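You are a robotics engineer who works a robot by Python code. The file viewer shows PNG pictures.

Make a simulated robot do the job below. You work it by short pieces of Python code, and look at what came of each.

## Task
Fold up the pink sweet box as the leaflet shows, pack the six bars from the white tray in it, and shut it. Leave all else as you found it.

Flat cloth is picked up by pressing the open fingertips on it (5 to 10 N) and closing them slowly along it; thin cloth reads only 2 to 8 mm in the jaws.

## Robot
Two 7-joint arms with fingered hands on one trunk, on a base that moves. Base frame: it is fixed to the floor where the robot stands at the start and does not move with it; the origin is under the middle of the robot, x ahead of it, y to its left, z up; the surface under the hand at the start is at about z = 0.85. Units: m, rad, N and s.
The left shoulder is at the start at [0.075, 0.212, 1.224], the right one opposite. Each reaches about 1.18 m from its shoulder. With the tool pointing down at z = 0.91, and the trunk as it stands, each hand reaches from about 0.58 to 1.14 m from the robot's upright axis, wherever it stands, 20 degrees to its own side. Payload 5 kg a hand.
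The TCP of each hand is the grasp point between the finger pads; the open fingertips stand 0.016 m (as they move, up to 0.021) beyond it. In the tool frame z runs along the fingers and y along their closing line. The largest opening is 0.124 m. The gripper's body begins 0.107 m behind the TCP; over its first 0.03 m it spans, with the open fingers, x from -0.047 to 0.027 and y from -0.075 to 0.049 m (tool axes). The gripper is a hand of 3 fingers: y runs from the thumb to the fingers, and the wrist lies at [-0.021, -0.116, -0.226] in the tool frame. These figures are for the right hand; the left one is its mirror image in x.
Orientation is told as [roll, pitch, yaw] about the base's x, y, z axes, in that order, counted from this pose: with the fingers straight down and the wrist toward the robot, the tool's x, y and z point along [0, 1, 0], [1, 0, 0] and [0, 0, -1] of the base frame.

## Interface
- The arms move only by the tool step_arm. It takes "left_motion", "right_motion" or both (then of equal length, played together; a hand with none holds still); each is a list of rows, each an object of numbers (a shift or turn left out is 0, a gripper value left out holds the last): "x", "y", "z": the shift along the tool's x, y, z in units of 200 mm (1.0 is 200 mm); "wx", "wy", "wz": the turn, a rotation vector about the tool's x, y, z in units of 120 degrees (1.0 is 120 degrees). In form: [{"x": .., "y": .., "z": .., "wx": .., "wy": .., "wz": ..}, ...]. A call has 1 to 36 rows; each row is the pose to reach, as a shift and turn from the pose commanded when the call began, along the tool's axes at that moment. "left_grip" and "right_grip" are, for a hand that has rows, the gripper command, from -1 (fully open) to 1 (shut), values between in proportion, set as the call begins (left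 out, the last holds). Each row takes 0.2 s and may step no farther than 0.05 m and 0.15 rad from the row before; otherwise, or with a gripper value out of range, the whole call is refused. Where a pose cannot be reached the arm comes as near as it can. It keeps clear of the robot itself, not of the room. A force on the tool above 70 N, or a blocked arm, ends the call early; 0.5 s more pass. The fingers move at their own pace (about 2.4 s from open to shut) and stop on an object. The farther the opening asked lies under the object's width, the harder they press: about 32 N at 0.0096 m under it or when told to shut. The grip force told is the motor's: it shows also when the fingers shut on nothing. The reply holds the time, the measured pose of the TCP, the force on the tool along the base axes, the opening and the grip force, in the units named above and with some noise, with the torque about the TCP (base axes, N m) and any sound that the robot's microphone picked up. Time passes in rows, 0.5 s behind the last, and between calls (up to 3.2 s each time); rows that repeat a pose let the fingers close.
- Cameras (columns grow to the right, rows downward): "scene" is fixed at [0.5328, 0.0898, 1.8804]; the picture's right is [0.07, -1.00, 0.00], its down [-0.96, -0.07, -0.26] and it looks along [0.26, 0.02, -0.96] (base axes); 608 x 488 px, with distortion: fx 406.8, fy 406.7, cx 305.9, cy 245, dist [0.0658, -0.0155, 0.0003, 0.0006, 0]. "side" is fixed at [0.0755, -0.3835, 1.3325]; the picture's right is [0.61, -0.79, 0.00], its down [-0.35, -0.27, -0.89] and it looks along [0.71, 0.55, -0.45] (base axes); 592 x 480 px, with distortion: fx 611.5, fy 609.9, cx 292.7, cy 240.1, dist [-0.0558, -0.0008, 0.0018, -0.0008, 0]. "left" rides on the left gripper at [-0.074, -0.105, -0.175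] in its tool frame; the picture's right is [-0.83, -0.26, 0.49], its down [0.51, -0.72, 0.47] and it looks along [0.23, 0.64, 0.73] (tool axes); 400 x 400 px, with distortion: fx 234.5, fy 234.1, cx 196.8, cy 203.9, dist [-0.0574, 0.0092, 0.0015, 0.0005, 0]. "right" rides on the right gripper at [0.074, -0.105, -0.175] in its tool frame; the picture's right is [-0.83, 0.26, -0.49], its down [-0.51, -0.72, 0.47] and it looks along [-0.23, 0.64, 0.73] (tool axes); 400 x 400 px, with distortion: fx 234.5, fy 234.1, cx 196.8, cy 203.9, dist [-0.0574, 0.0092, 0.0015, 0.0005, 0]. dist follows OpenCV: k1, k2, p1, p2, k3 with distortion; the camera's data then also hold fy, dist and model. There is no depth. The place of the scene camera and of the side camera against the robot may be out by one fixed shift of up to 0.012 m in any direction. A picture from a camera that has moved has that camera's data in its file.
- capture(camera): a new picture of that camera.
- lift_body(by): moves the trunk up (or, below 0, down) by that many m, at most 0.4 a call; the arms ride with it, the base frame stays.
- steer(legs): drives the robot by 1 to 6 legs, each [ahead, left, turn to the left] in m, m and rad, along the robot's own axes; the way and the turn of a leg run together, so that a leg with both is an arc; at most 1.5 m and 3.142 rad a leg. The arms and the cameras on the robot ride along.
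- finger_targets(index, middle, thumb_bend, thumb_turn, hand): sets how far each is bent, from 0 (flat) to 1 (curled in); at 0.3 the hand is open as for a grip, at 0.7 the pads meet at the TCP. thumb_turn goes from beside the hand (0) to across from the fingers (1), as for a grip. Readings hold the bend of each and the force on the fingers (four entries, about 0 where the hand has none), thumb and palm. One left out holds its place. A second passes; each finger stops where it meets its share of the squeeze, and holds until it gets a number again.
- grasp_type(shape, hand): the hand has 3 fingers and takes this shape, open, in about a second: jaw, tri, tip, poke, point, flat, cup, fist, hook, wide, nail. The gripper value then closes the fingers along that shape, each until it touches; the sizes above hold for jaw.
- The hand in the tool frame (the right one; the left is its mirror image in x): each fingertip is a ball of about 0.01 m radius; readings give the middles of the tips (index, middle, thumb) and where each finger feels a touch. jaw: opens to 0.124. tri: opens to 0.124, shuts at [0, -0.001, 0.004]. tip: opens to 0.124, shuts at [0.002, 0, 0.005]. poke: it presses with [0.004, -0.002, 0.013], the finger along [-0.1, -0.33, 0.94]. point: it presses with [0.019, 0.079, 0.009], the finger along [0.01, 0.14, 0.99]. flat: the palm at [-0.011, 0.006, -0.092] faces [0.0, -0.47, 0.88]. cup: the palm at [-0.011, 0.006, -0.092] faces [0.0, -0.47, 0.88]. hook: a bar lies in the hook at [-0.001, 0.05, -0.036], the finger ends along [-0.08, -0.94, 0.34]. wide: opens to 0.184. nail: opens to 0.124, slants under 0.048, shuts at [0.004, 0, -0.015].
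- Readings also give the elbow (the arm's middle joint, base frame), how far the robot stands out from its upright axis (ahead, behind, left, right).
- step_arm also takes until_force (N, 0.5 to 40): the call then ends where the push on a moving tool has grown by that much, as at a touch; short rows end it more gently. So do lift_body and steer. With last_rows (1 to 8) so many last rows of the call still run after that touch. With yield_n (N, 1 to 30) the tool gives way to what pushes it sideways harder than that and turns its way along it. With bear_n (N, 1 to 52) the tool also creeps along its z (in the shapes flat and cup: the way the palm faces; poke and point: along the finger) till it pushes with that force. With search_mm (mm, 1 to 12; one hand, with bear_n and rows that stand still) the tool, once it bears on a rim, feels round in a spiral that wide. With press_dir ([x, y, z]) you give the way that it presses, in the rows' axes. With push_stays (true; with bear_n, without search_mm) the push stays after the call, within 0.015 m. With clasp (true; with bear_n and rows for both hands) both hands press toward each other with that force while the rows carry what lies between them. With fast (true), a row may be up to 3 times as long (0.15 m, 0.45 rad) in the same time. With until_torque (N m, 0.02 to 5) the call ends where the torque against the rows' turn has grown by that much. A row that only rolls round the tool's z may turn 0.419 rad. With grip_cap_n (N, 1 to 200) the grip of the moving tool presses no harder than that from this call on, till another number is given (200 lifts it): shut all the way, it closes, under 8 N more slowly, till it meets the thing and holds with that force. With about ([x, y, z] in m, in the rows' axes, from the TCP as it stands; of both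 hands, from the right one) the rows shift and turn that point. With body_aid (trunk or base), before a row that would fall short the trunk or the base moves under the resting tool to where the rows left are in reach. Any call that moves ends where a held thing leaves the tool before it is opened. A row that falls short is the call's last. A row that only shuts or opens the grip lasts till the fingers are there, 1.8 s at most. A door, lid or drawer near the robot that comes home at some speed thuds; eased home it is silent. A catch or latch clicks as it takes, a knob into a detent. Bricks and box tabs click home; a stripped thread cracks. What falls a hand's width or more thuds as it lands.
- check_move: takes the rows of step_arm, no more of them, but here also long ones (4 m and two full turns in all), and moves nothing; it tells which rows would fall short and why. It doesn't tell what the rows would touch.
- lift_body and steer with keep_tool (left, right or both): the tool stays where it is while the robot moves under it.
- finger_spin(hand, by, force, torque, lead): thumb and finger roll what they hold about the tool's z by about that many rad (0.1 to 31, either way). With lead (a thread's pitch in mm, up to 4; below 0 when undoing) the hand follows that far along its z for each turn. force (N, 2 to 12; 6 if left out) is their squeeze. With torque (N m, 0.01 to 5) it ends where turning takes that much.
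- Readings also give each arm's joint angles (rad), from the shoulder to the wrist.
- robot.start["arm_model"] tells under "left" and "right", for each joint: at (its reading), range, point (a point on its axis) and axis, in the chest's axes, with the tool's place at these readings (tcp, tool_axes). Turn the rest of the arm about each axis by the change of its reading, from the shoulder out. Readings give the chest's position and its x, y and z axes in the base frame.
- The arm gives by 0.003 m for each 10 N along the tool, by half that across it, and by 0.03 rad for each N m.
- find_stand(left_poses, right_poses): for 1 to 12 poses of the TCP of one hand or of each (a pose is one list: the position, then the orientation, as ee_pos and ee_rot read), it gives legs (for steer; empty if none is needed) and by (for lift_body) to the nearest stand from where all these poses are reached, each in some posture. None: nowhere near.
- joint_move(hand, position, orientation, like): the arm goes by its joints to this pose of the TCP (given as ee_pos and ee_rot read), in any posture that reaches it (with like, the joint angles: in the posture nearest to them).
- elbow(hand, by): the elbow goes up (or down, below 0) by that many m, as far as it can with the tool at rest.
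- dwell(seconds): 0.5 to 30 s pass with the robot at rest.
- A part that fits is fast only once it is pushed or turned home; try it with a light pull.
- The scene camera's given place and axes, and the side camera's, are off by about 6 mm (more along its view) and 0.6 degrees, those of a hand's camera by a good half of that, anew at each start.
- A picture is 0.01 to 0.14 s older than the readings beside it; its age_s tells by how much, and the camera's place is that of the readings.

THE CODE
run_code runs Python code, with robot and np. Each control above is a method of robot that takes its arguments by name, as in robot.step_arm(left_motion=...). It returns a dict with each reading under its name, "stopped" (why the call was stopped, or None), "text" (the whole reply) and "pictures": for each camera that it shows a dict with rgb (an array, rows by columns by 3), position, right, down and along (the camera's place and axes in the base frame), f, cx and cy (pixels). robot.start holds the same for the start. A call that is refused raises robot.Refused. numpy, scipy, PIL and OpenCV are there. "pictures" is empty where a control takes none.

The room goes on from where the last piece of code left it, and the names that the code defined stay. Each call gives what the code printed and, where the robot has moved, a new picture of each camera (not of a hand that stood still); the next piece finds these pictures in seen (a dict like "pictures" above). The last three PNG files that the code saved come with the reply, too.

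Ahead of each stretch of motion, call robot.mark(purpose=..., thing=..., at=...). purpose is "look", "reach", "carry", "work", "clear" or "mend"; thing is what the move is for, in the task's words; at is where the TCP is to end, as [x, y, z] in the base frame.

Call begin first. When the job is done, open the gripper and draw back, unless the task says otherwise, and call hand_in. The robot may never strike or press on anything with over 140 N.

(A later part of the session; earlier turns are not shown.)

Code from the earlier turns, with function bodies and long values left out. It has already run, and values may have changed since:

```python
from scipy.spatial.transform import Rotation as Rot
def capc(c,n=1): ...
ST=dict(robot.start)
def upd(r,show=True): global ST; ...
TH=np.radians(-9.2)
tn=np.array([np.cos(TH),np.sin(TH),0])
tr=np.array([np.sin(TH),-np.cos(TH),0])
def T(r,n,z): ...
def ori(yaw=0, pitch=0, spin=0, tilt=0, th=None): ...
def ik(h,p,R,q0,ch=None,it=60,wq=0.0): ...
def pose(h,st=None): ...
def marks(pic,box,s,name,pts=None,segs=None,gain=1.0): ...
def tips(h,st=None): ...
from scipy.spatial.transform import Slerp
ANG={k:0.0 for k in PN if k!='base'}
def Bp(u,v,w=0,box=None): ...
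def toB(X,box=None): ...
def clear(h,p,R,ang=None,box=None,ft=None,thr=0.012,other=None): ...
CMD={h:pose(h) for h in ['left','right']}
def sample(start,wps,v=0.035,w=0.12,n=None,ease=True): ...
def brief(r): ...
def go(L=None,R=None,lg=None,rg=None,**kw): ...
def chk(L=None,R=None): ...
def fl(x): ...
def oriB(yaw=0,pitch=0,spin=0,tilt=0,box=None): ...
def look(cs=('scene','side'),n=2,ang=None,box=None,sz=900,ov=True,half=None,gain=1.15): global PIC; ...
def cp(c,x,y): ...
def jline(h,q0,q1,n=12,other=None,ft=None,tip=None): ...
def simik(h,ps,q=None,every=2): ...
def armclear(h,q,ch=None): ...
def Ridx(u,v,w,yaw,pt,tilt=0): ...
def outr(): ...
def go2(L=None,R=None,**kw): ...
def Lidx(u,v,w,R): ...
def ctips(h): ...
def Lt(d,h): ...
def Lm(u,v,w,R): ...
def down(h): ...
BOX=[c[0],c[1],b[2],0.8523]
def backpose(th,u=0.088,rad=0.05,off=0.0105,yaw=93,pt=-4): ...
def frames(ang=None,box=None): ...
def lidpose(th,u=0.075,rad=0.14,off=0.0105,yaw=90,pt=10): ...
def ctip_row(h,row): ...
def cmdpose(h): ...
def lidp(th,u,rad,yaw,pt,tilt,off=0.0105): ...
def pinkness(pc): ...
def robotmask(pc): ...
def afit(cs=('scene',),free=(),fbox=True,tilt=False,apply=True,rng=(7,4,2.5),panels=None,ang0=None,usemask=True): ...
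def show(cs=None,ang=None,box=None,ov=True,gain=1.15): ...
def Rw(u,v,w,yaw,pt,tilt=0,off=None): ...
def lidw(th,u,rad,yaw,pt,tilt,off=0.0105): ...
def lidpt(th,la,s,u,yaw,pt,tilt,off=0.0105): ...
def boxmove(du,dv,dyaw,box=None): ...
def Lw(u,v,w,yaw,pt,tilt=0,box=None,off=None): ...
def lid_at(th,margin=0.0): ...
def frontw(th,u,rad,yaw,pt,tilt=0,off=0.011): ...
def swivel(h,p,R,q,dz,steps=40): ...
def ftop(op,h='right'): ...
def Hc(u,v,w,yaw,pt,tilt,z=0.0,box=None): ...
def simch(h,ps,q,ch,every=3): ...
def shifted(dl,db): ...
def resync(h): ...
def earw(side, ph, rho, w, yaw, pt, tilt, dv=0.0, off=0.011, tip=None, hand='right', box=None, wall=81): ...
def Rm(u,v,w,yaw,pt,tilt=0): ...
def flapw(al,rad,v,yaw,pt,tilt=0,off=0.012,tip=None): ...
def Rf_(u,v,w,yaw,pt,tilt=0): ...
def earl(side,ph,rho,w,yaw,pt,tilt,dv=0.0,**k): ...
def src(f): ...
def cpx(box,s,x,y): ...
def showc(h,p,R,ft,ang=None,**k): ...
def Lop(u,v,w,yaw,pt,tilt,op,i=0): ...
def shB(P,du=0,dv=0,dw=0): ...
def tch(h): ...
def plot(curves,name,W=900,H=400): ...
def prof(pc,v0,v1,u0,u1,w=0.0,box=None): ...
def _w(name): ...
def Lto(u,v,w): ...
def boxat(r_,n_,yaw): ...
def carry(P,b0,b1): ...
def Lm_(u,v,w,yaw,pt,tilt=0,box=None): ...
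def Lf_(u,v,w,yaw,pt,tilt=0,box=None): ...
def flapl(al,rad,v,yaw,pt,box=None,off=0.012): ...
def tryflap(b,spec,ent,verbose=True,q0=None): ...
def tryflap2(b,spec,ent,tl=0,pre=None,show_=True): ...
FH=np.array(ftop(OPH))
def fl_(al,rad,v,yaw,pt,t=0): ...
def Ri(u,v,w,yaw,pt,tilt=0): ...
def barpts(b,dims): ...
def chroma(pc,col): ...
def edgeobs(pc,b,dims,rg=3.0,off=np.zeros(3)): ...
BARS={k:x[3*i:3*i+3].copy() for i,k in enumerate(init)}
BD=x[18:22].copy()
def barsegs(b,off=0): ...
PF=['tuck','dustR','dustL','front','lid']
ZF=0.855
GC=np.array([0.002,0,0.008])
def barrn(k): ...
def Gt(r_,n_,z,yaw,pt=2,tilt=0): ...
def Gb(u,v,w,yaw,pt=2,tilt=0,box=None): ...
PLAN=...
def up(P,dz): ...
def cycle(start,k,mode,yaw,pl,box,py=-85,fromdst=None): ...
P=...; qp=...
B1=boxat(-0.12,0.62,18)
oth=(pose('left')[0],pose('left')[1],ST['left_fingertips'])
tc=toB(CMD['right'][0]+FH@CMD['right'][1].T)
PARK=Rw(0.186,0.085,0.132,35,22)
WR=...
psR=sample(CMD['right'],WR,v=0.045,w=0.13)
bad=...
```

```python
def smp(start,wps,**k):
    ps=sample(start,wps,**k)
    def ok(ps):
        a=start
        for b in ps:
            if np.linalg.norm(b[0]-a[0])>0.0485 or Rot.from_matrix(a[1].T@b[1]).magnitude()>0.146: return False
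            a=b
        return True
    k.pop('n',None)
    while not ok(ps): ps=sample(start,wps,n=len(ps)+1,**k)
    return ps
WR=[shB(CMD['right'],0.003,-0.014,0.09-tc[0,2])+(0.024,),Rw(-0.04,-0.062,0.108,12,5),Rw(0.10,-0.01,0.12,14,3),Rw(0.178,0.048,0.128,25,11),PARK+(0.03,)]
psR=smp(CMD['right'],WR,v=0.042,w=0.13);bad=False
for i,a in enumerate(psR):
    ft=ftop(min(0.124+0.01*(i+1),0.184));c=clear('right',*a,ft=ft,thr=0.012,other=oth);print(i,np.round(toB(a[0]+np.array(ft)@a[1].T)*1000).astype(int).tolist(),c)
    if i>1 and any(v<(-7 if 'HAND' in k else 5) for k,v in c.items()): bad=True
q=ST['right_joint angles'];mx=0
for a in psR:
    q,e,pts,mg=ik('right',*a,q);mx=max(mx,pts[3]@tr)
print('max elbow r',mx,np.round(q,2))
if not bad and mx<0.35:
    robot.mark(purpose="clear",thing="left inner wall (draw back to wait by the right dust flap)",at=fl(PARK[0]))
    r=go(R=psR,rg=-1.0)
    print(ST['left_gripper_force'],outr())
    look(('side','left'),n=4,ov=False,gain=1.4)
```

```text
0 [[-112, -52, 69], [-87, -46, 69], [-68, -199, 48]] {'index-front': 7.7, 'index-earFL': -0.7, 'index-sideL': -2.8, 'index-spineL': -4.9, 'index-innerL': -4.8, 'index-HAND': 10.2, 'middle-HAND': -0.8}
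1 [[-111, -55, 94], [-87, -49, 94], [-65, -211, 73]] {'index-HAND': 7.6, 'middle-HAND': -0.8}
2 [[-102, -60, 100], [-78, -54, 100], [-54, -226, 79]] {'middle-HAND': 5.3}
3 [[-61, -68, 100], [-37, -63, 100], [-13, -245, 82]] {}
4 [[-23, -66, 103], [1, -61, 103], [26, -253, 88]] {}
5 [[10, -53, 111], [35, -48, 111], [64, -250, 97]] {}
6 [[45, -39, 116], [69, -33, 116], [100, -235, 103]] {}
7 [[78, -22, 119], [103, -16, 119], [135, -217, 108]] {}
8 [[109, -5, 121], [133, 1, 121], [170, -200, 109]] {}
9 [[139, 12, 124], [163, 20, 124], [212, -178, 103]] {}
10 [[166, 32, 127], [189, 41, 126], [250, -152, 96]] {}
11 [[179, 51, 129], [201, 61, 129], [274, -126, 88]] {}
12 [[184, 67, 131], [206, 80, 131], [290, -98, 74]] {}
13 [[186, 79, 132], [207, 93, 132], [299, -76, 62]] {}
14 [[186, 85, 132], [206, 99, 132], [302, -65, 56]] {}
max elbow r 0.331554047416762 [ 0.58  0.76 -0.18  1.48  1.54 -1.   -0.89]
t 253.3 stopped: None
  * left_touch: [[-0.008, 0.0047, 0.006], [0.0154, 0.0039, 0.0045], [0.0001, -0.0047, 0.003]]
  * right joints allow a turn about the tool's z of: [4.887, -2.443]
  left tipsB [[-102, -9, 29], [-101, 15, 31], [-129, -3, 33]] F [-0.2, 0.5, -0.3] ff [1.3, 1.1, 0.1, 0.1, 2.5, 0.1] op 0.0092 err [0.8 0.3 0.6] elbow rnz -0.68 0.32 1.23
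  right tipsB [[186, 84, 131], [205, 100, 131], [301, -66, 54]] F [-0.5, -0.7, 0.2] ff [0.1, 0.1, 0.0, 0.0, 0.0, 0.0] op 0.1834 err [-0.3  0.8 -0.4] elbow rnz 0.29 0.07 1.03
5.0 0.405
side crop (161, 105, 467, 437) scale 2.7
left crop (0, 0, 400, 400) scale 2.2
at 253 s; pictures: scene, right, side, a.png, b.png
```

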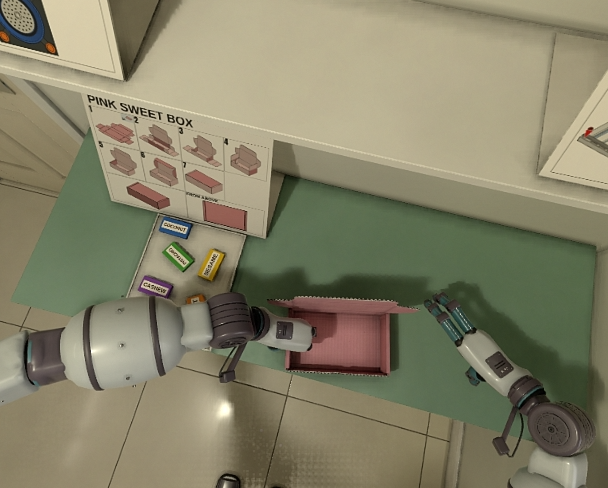

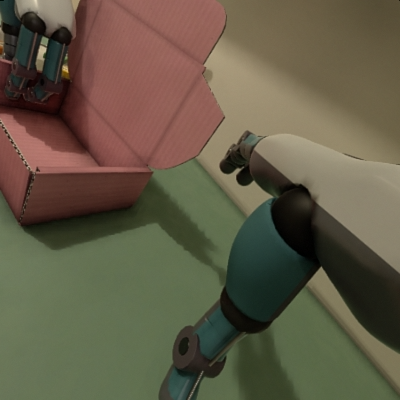

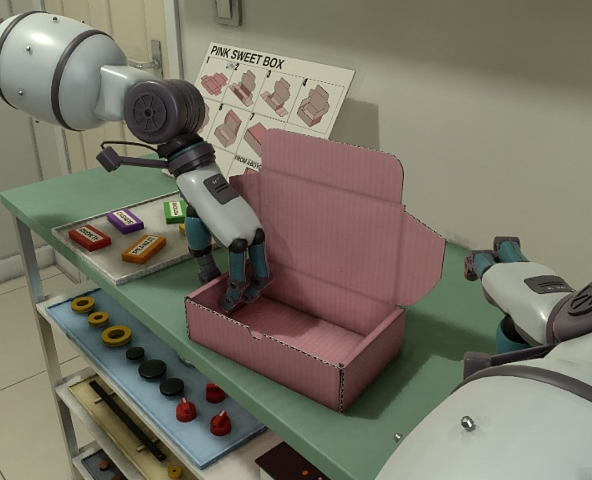

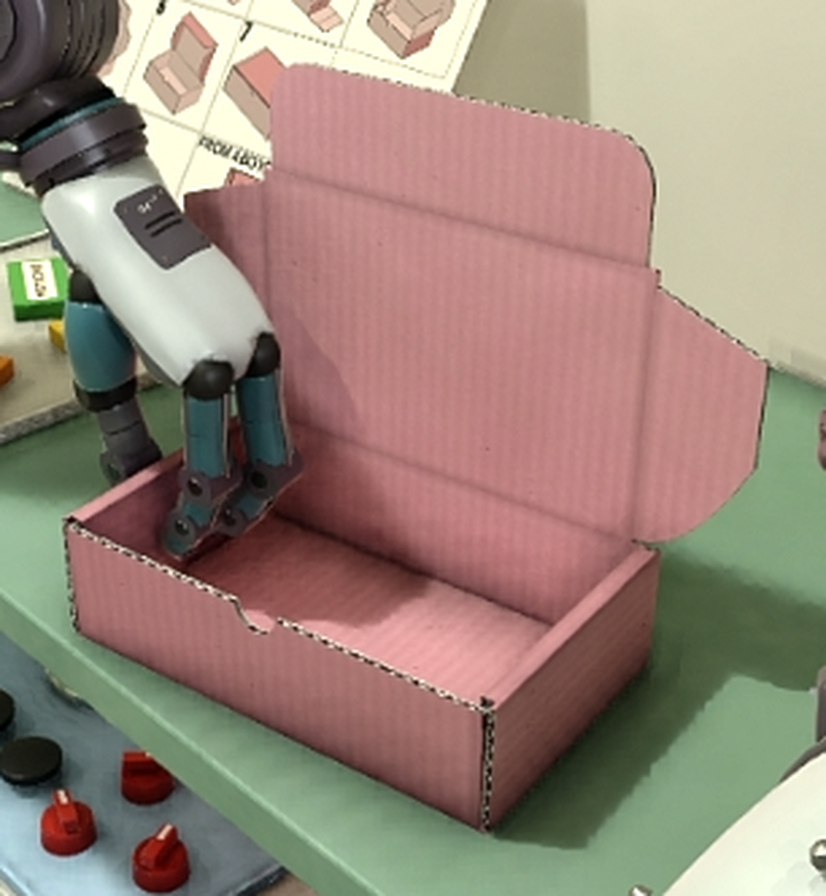

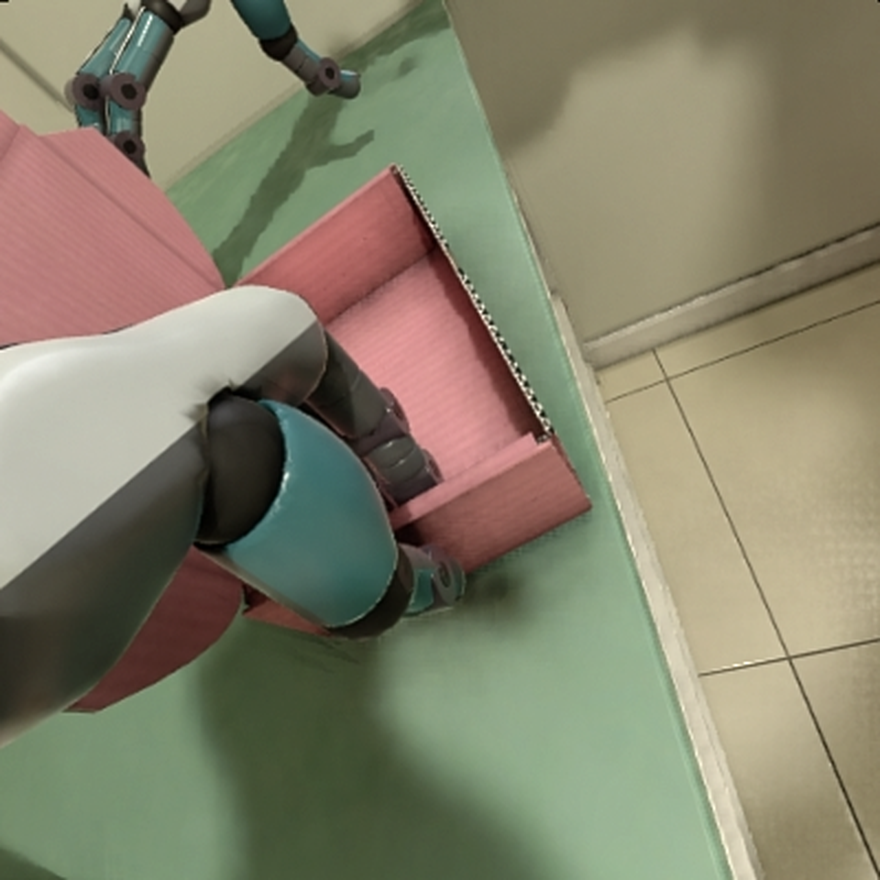

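```python
import inspect,time
for c,nm in zip(('scene','side','left'),'abc'):
    pc=capc(c,2);H,W=pc['rgb'].shape[:2]
    marks(pc,(0,0,W,H),1.8 if c!='left' else 2.2,nm+'.png',gain=1.15)
r=robot.check_move(left_motion=[{'x':0.0}]);print(r['text'])
brief({**ST,'stopped':None,'text':''})
```

```text
every row is in reach
left fingertips at the last pose, as now bent (base frame): [[0.564, 0.108, 0.882], [0.588, 0.109, 0.882], [0.571, 0.136, 0.885]]
t 253.3 stopped: None
  * 
  left tipsB [[-102, -9, 29], [-101, 15, 31], [-129, -3, 33]] F [-0.2, 0.5, -0.3] ff [1.3, 1.1, 0.1, 0.1, 2.5, 0.1] op 0.0092 err [0.8 0.3 0.6] elbow rnz -0.68 0.32 1.23
  right tipsB [[186, 84, 131], [205, 100, 131], [301, -66, 54]] F [-0.5, -0.7, 0.2] ff [0.1, 0.1, 0.0, 0.0, 0.0, 0.0] op 0.1834 err [-0.3  0.8 -0.4] elbow rnz 0.29 0.07 1.03
at 253 s; pictures: scene, side, a.png, b.png, c.png
```

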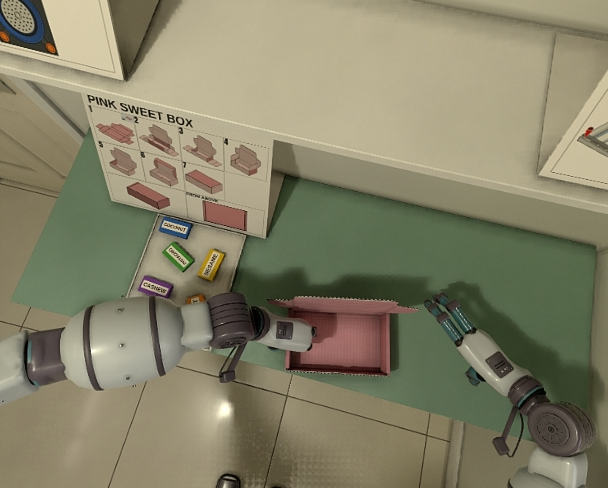

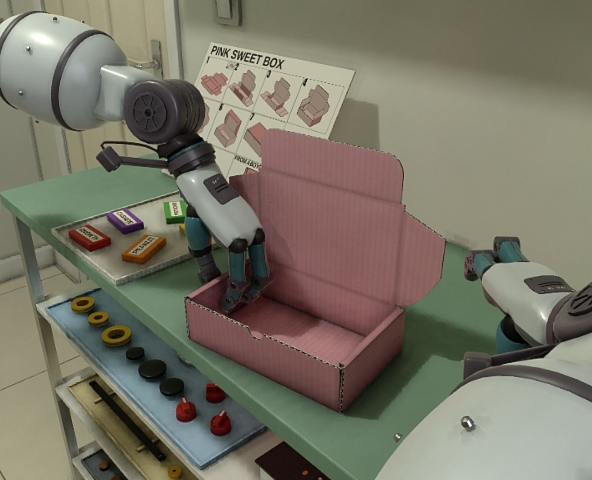

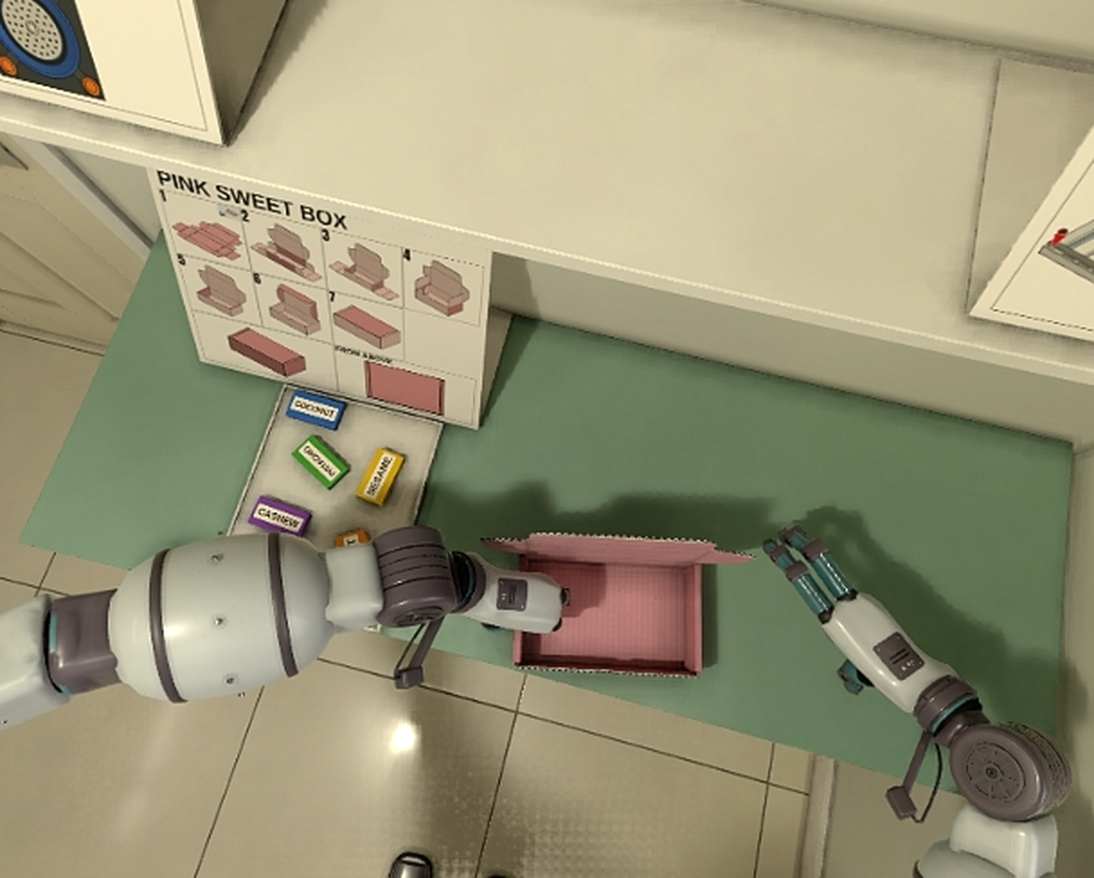

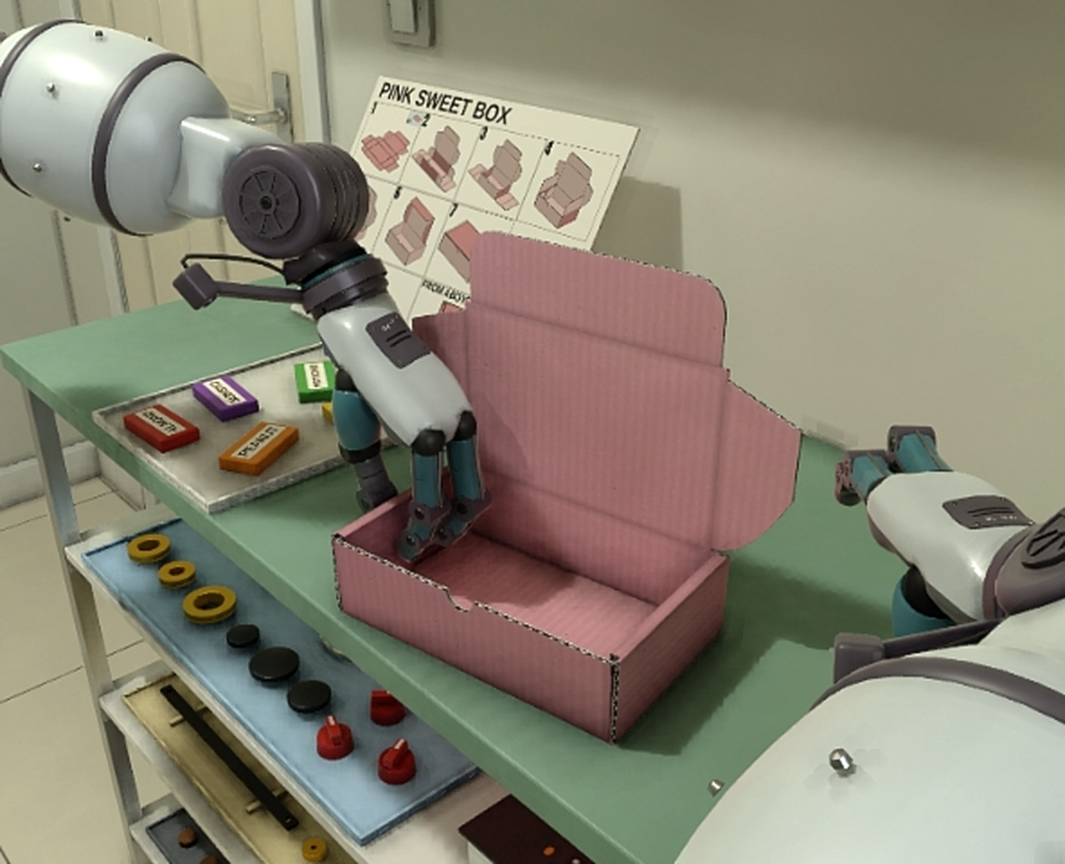

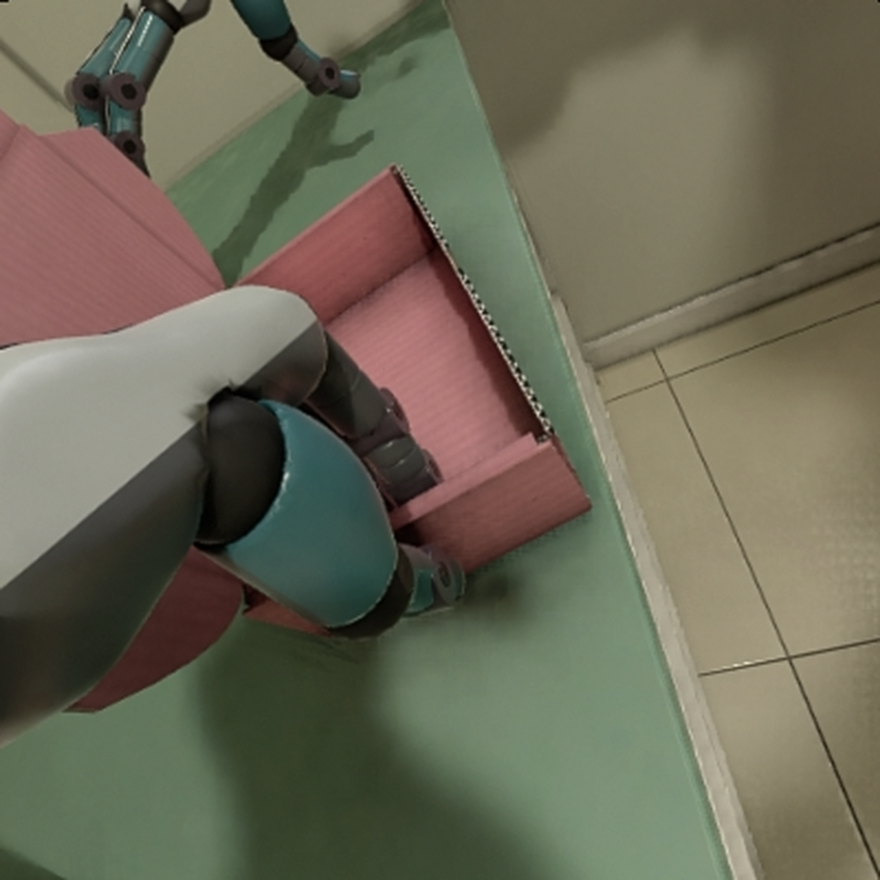

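```python
pc=capc('scene',6)
marks(pc,(85,90,280,240),6,'a.png',gain=1.1)
pl=capc('left',4)
marks(pl,(100,60,240,170),7,'b.png',gain=1.3)
print(ST['robot x, y, heading'],ST['stands out'])
print(np.array(ST['robot x, y, heading'][:2]+[0])@tn)
```

```text
[-0.0676, 0.2583, -0.161] [0.828, 0.26, 0.521, 0.649]
-0.10802772229973492
at 253 s; pictures: a.png, b.png
```

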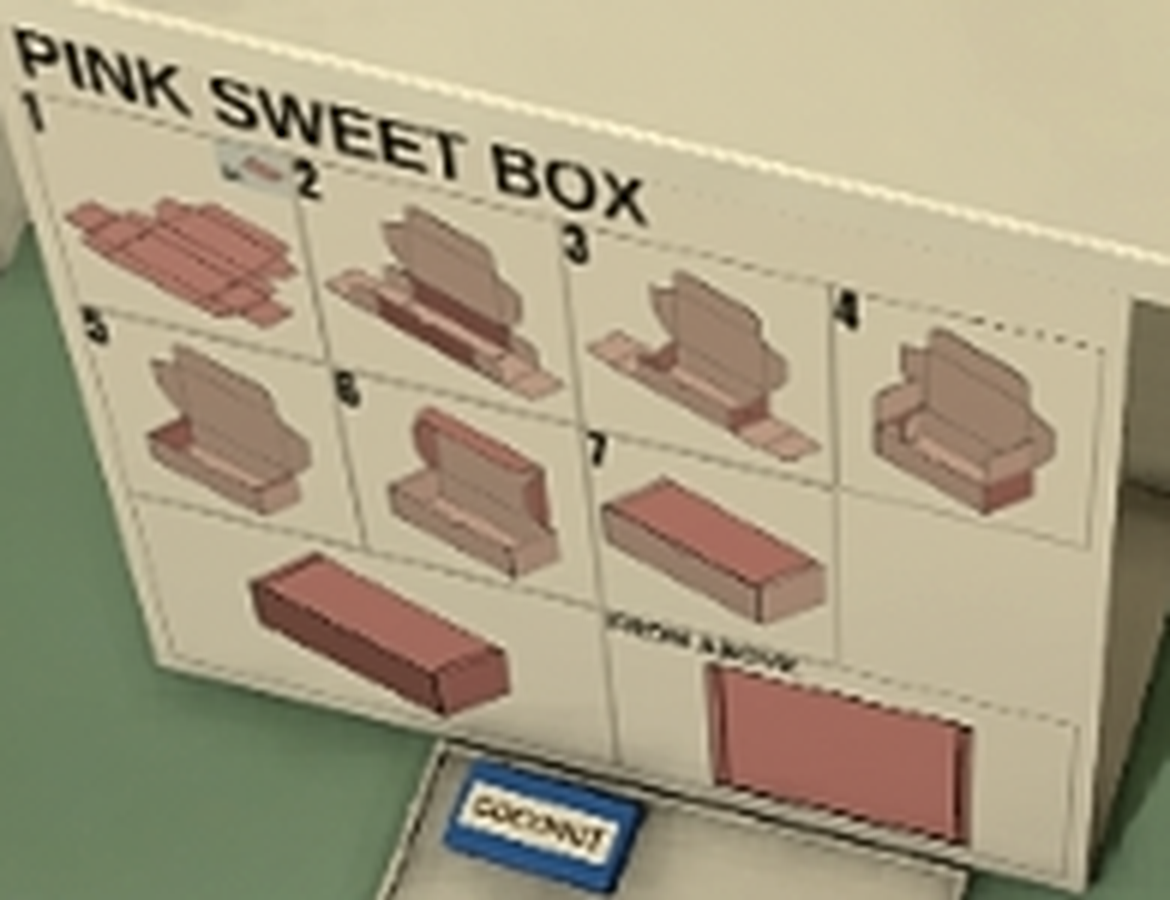

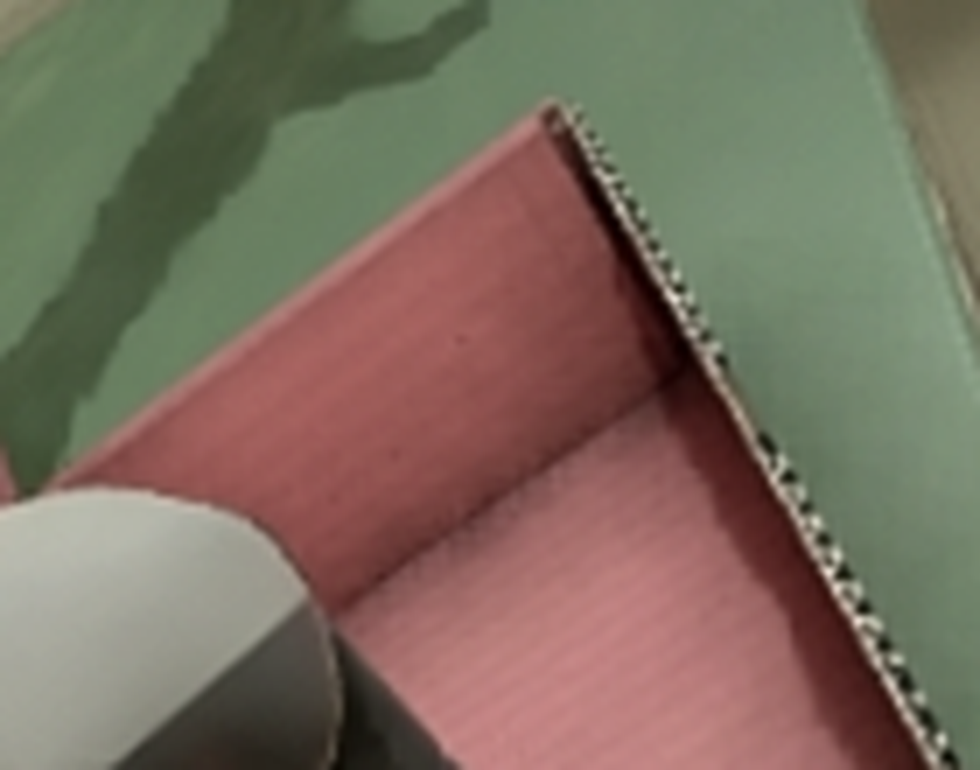

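```python
robot.mark(purpose='carry',thing='pink sweet box',at=fl(pose('left')[0]+0.07*tn))
B0=list(BOX);PL0=pose('left')
r=go(L=[up(CMD['left'],0.0005)],lg=1,grip_cap_n=12)
r=robot.steer(legs=[[0.07,0,0]]);upd(r,False)
for h in('left','right'): resync(h)
PL1=pose('left');Rr=PL1[1]@PL0[1].T;c=PL1[0]+Rr@(np.array([B0[0],B0[1],B0[3]])-PL0[0])
BOX[0],BOX[1]=c[0],c[1];BOX[2]=B0[2]+Rot.from_matrix(Rr).as_rotvec()[2]
brief(r);print(ST['robot x, y, heading'],c@tr,c@tn,np.degrees(BOX[2]-TH),outr())
look(('scene','side','left'))
```

```text
t 254.5 stopped: None
  * left_touch: [[-0.0094, 0.0034, 0.0049], [0.0154, 0.004, 0.0037], [-0.0004, -0.0063, 0.0032]]
  * left joints allow a turn about the tool's z of: [2.793, -3.142]
  left tipsB [[-102, -12, 30], [-102, 13, 31], [-128, -2, 33]] F [-0.6, -0.4, 0.1] ff [5.5, 4.1, 0.0, 0.0, 9.4, 0.1] op 0.0081 err [-0.1 -1.   0.2] elbow rnz -0.68 0.32 1.24
  right tipsB [[186, 84, 130], [206, 100, 130], [301, -66, 54]] F [0.0, 0.6, 0.0] ff [0.1, 0.0, 0.0, 0.0, 0.0, 0.1] op 0.1834 err [-0.4  0.8 -0.7] elbow rnz 0.29 0.07 1.04
t 256.2 stopped: None
  * left_touch: [[-0.009, 0.0042, 0.005], [0.0155, 0.0036, 0.003], [-0.0003, -0.0061, 0.0024]]
  left tipsB [[-103, -11, 31], [-104, 14, 32], [-128, -3, 34]] F [0.7, 0.1, -0.3] ff [6.0, 3.2, 0.1, 0.0, 9.2, 0.1] op 0.0077 err [-1.3 -0.7 -0.5] elbow rnz -0.68 0.40 1.24
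  right tipsB [[184, 86, 133], [203, 103, 133], [299, -63, 57]] F [-0.7, -0.5, 0.1] ff [0.1, 0.1, 0.0, 0.0, 0.1, 0.0] op 0.1834 err [-0.   0.2  1.1] elbow rnz 0.29 0.15 1.04
[0.0025, 0.2433, -0.157] -0.09899687722186865 0.6362035428221309 10.545710876950153 0.408
scene crop (253, 240, 447, 369) scale 4.6
side crop (204, 96, 500, 410) scale 2.9
left crop (0, 0, 400, 400) scale 2.2
at 256 s; pictures: scene, right, left, side, a.png, b.png, c.png
```

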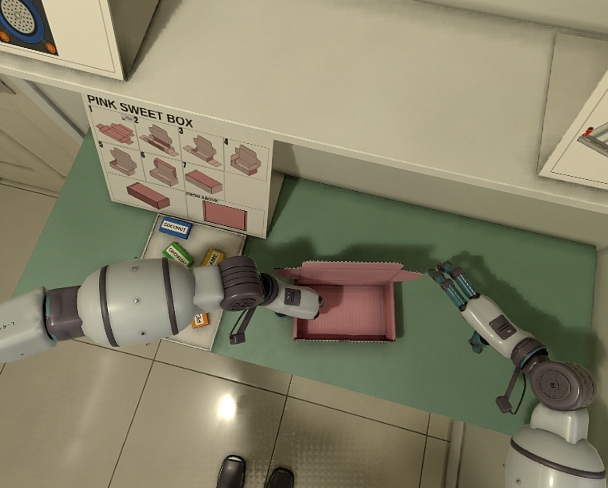

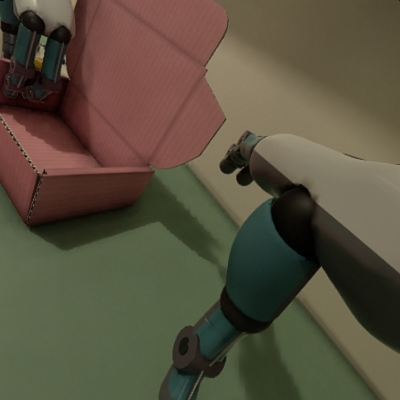

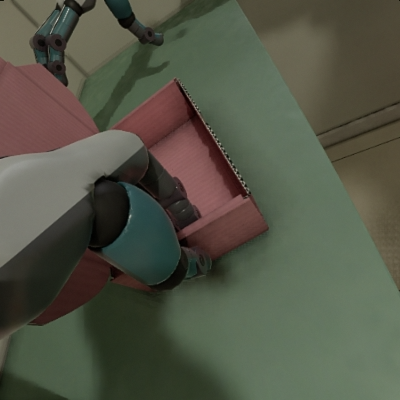

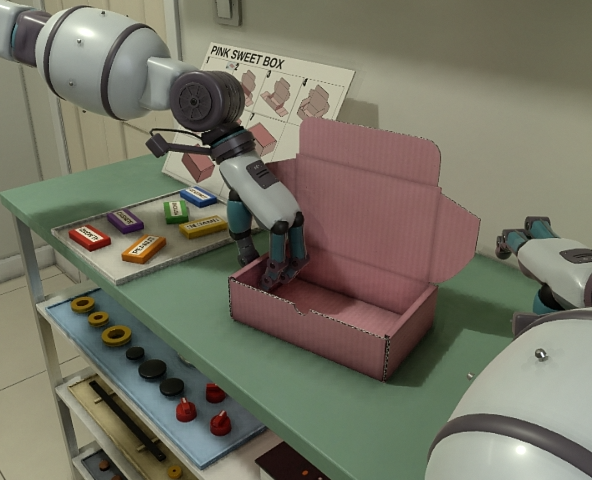

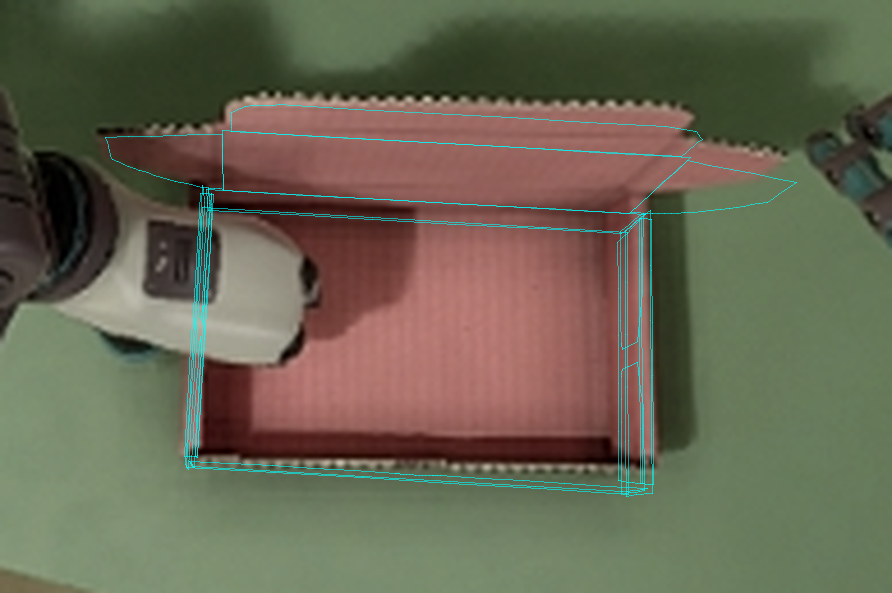

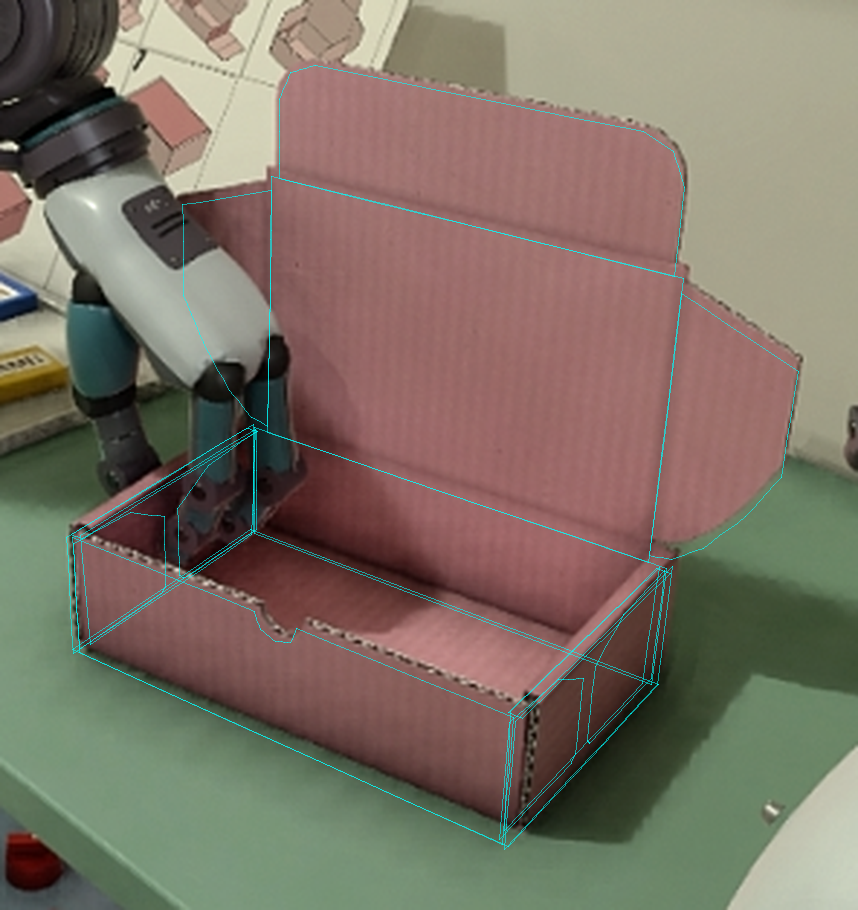

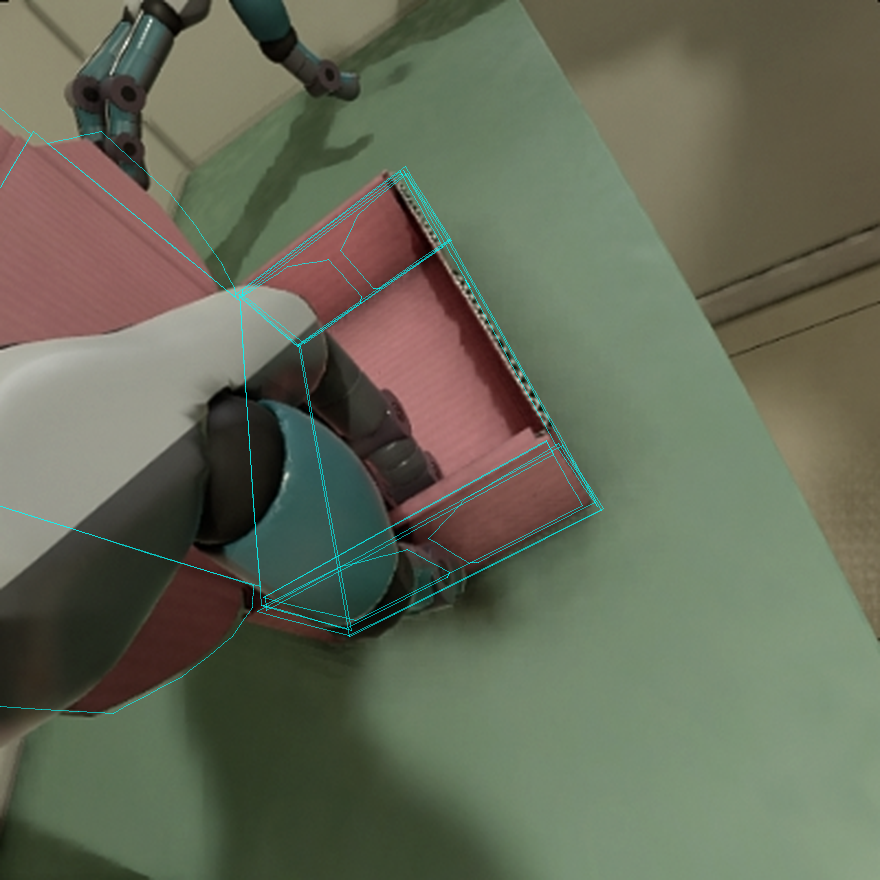

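```python
BOX[:]=boxat(-0.099,0.6425,13.5)
look(('scene','side','right'))
afit(('scene','side'),free=('lid','dustR','dustL','tuck'),rng=(5,3,2),panels=PF,usemask=False)
afit(('scene','side','right'),free=('lid','dustR','dustL','tuck'),rng=(3,2),panels=PF,usemask=False,apply=False)
show()
print(np.round(toB(tips('left'))*1000))
```

```text
scene crop (252, 239, 446, 364) scale 4.6
side crop (207, 95, 503, 406) scale 2.9
right crop (0, 0, 400, 400) scale 2.2
box r -0.1016 n 0.6444 yaw 12.5 [0.8523] {'lid': -0.8, 'dustR': 4.7, 'dustL': 1.5, 'tuck': 2.3} n 201 med res 0.29 {'sc.tuck': 18, 'sc.dustR': 17, 'sc.dustL': 21, 'sc.lid': 2, 'si.tuck': 36, 'si.dustR': 22, 'si.dustL': 9, 'si.lid': 3}
box r -0.1022 n 0.6442 yaw 12.4 [0.8523] {'lid': -0.8, 'dustR': 4.7, 'dustL': 1.0, 'tuck': 2.5} n 252 med res 0.31 {'sc.tuck': 20, 'sc.dustR': 18, 'sc.dustL': 21, 'sc.lid': 1, 'si.tuck': 38, 'si.dustR': 21, 'si.dustL': 9, 'si.lid': 3, 'ri.tuck': 9, 'ri.dustR': 22, 'ri.dustL': 9, 'ri.lid': 2}
[[-103.  -16.   31.]
 [-102.    9.   32.]
 [-127.   -7.   34.]]
at 256 s; pictures: a.png, b.png, c.png
```

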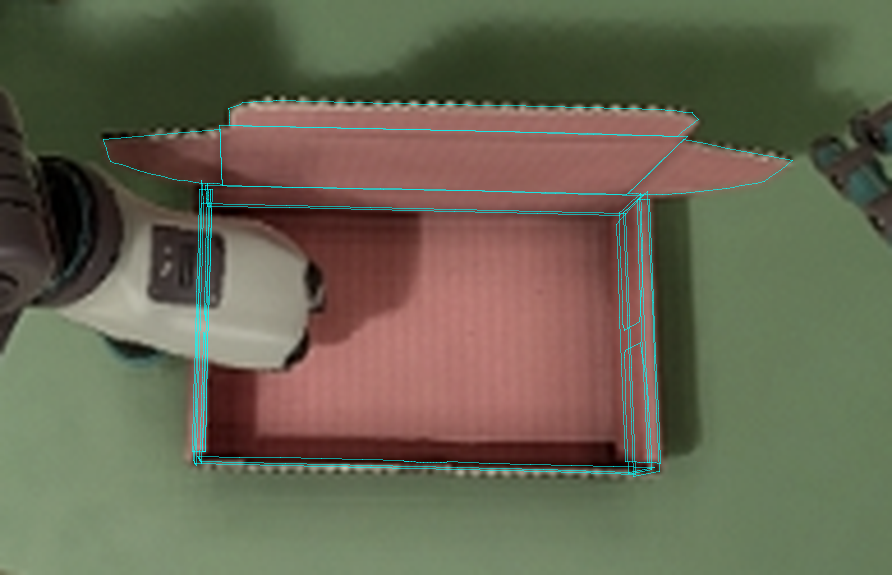

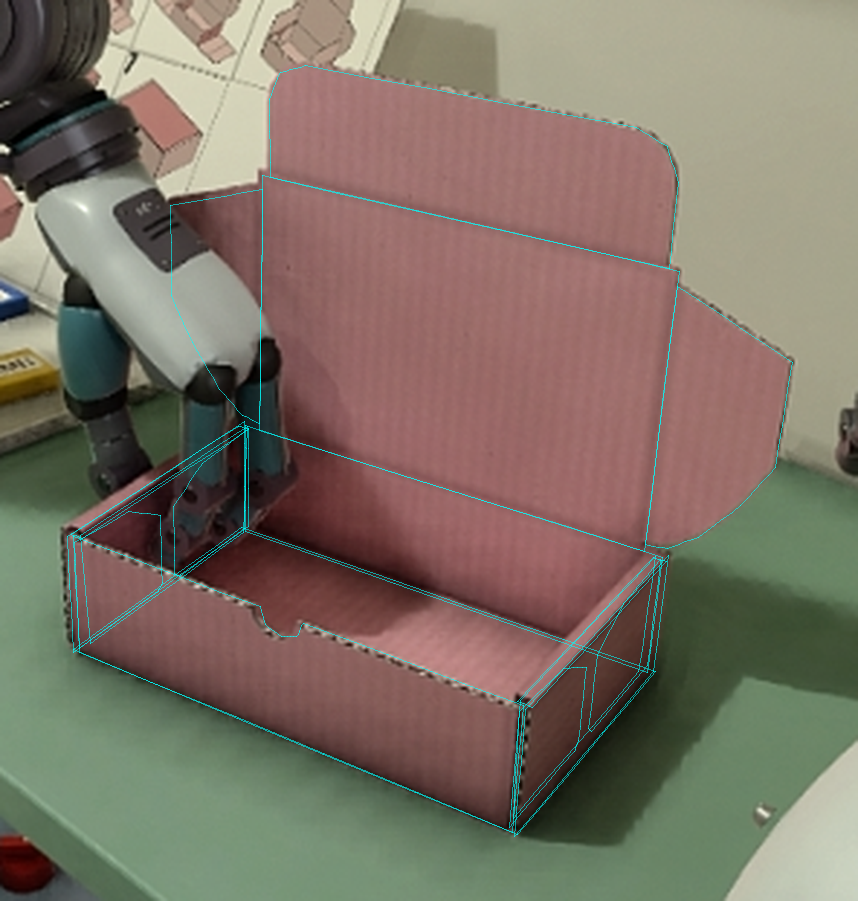

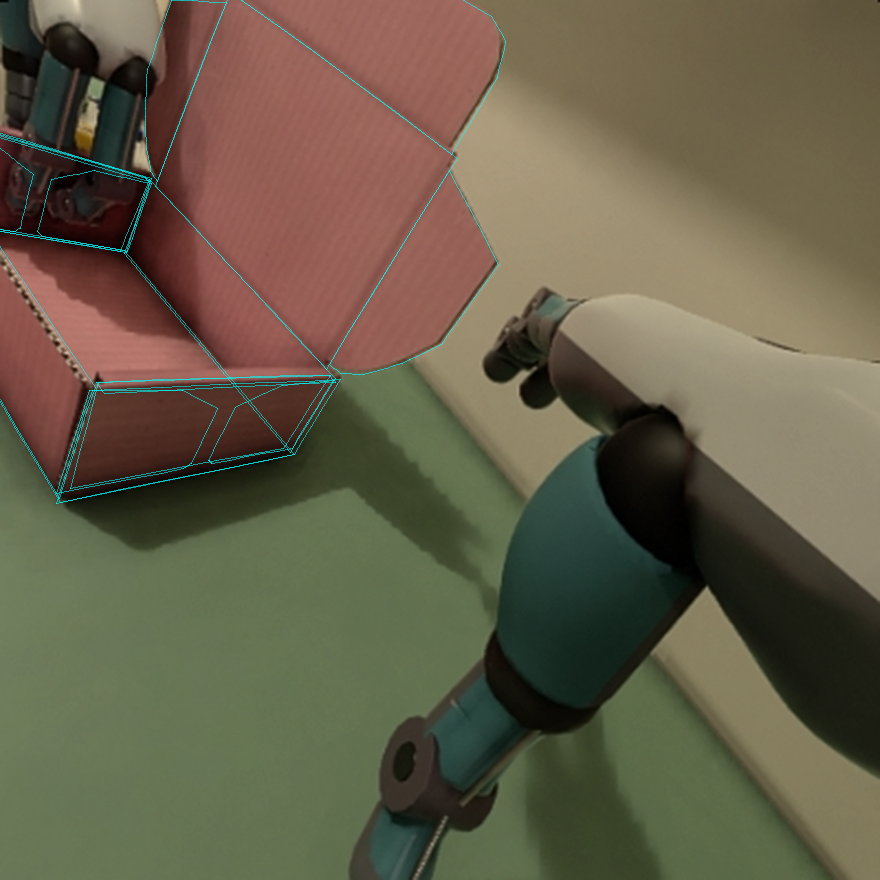

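```python
print(BD)
k,mode,yaw,pl=PLAN[0]
S=CMD['left']
r_,n_,_=barrn(k);pick=Gt(r_,n_,ZF+0.011,yaw)
def mid(a,b,t): return Slerp([0,1],Rot.from_matrix([a[1],b[1]]))(t).as_matrix()
print(np.round(toB(S[0])*1000))
w=[shB(S,0,-0.002,0.012)+(0.008,),shB(S,-0.002,-0.008,0.052)+(0.025,),(Gb(-0.18,-0.03,0.092,-85)[0],mid(S,pick,0.3)),up(pick,0.035)]
ps=smp(S,w,v=0.04);print(len(ps))
for i,(p,R) in enumerate(ps):
    print(i,np.round(toB(p)*1000),clear('left',p,R,ft=ftop(0.052,'left')))
simik('left',ps);chk(L=ps)
```

```text
[0.075  0.0395 0.0118 0.8531]
[-114.   -5.   36.]
11
0 [-114.   -6.   38.] {}
1 [-114.   -7.   48.] {}
2 [-115.  -10.   72.] {}
3 [-120.  -16.   91.] {}
4 [-161.  -30.   99.] {}
5 [-201.  -31.  100.] {}
6 [-238.  -28.   96.] {}
7 [-275.  -24.   88.] {}
8 [-313.  -18.   76.] {}
9 [-342.  -12.   64.] {}
10 [-355.   -8.   57.] {}
0 [ 1.51  0.57 -1.68  1.63  1.52 -0.76 -0.36] 0.0 el -0.68 0.39 1.24 {}
2 [ 1.55  0.58 -1.67  1.68  1.53 -0.79 -0.33] 0.0 el -0.69 0.39 1.25 {}
4 [ 1.58  0.71 -1.67  1.83  1.46 -0.78 -0.2 ] 0.0 el -0.74 0.36 1.27 {}
6 [ 1.56  0.88 -1.67  1.93  1.44 -0.73 -0.18] 0.0 el -0.80 0.31 1.28 {}
8 [ 1.51  1.03 -1.68  1.95  1.45 -0.65 -0.23] 0.0 el -0.85 0.25 1.28 {}
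10 [ 1.48  1.09 -1.68  1.92  1.49 -0.6  -0.3 ] 0.0 el -0.86 0.23 1.27 {}
every row is in reach
left fingertips at the last pose, as now bent (base frame): [[0.619, 0.338, 0.905], [0.642, 0.346, 0.906], [0.618, 0.364, 0.905]]
at 256 s; pictures: scene, side
```

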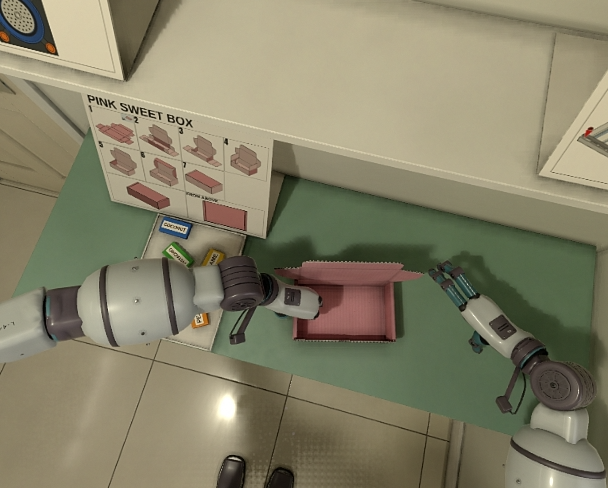

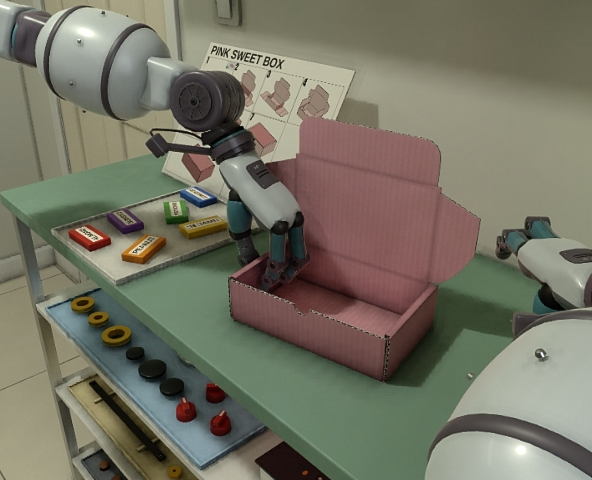

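```python
gg=lambda op:float(1-2*op/0.184)
robot.mark(purpose='reach',thing='peanut bar',at=fl(pick[0]))
r=go(L=[S]+ps,lg=gg(0.056))
def lookbars(cs=('left','scene','side'),keys=None,n=3):
    global PIC
    PIC={}
    segs=[s for k_,b in BARS.items() if keys is None or k_ in keys for s in barsegs(b)]
    for c,nm in zip(cs,'abc'):
        pc=capc(c,n);PIC[c]=pc
        bx={'left':(0,0,400,400),'scene':(120,200,270,360),'side':(40,150,270,300)}[c]
        s=round(950/max(bx[2]-bx[0],bx[3]-bx[1]),1);pc['crop']=(bx,s)
        marks(pc,bx,s,nm+'.png',segs=segs,pts=tips('left'),gain=1.15)
lookbars()
```

```text
t 260.5 stopped: None
  * left joints allow a turn about the tool's z of: [2.967, -2.793]
  left tipsB [[-318, -6, 53], [-326, 17, 54], [-394, -21, 52]] F [0.0, 0.2, -0.5] ff [0.0, 0.0, 0.0, 0.1, 0.0, 0.0] op 0.0555 err [-1.3  1.9  0.2] elbow rnz -0.86 0.22 1.27
  right tipsB [[188, 71, 131], [208, 87, 131], [298, -82, 55]] F [0.5, 0.2, -1.2] ff [0.0, 0.0, 0.1, 0.1, 0.0, 0.1] op 0.1834 err [-0.  -0.5 -0.7] elbow rnz 0.29 0.15 1.04
at 260 s; pictures: scene, left, side, a.png, b.png, c.png
```

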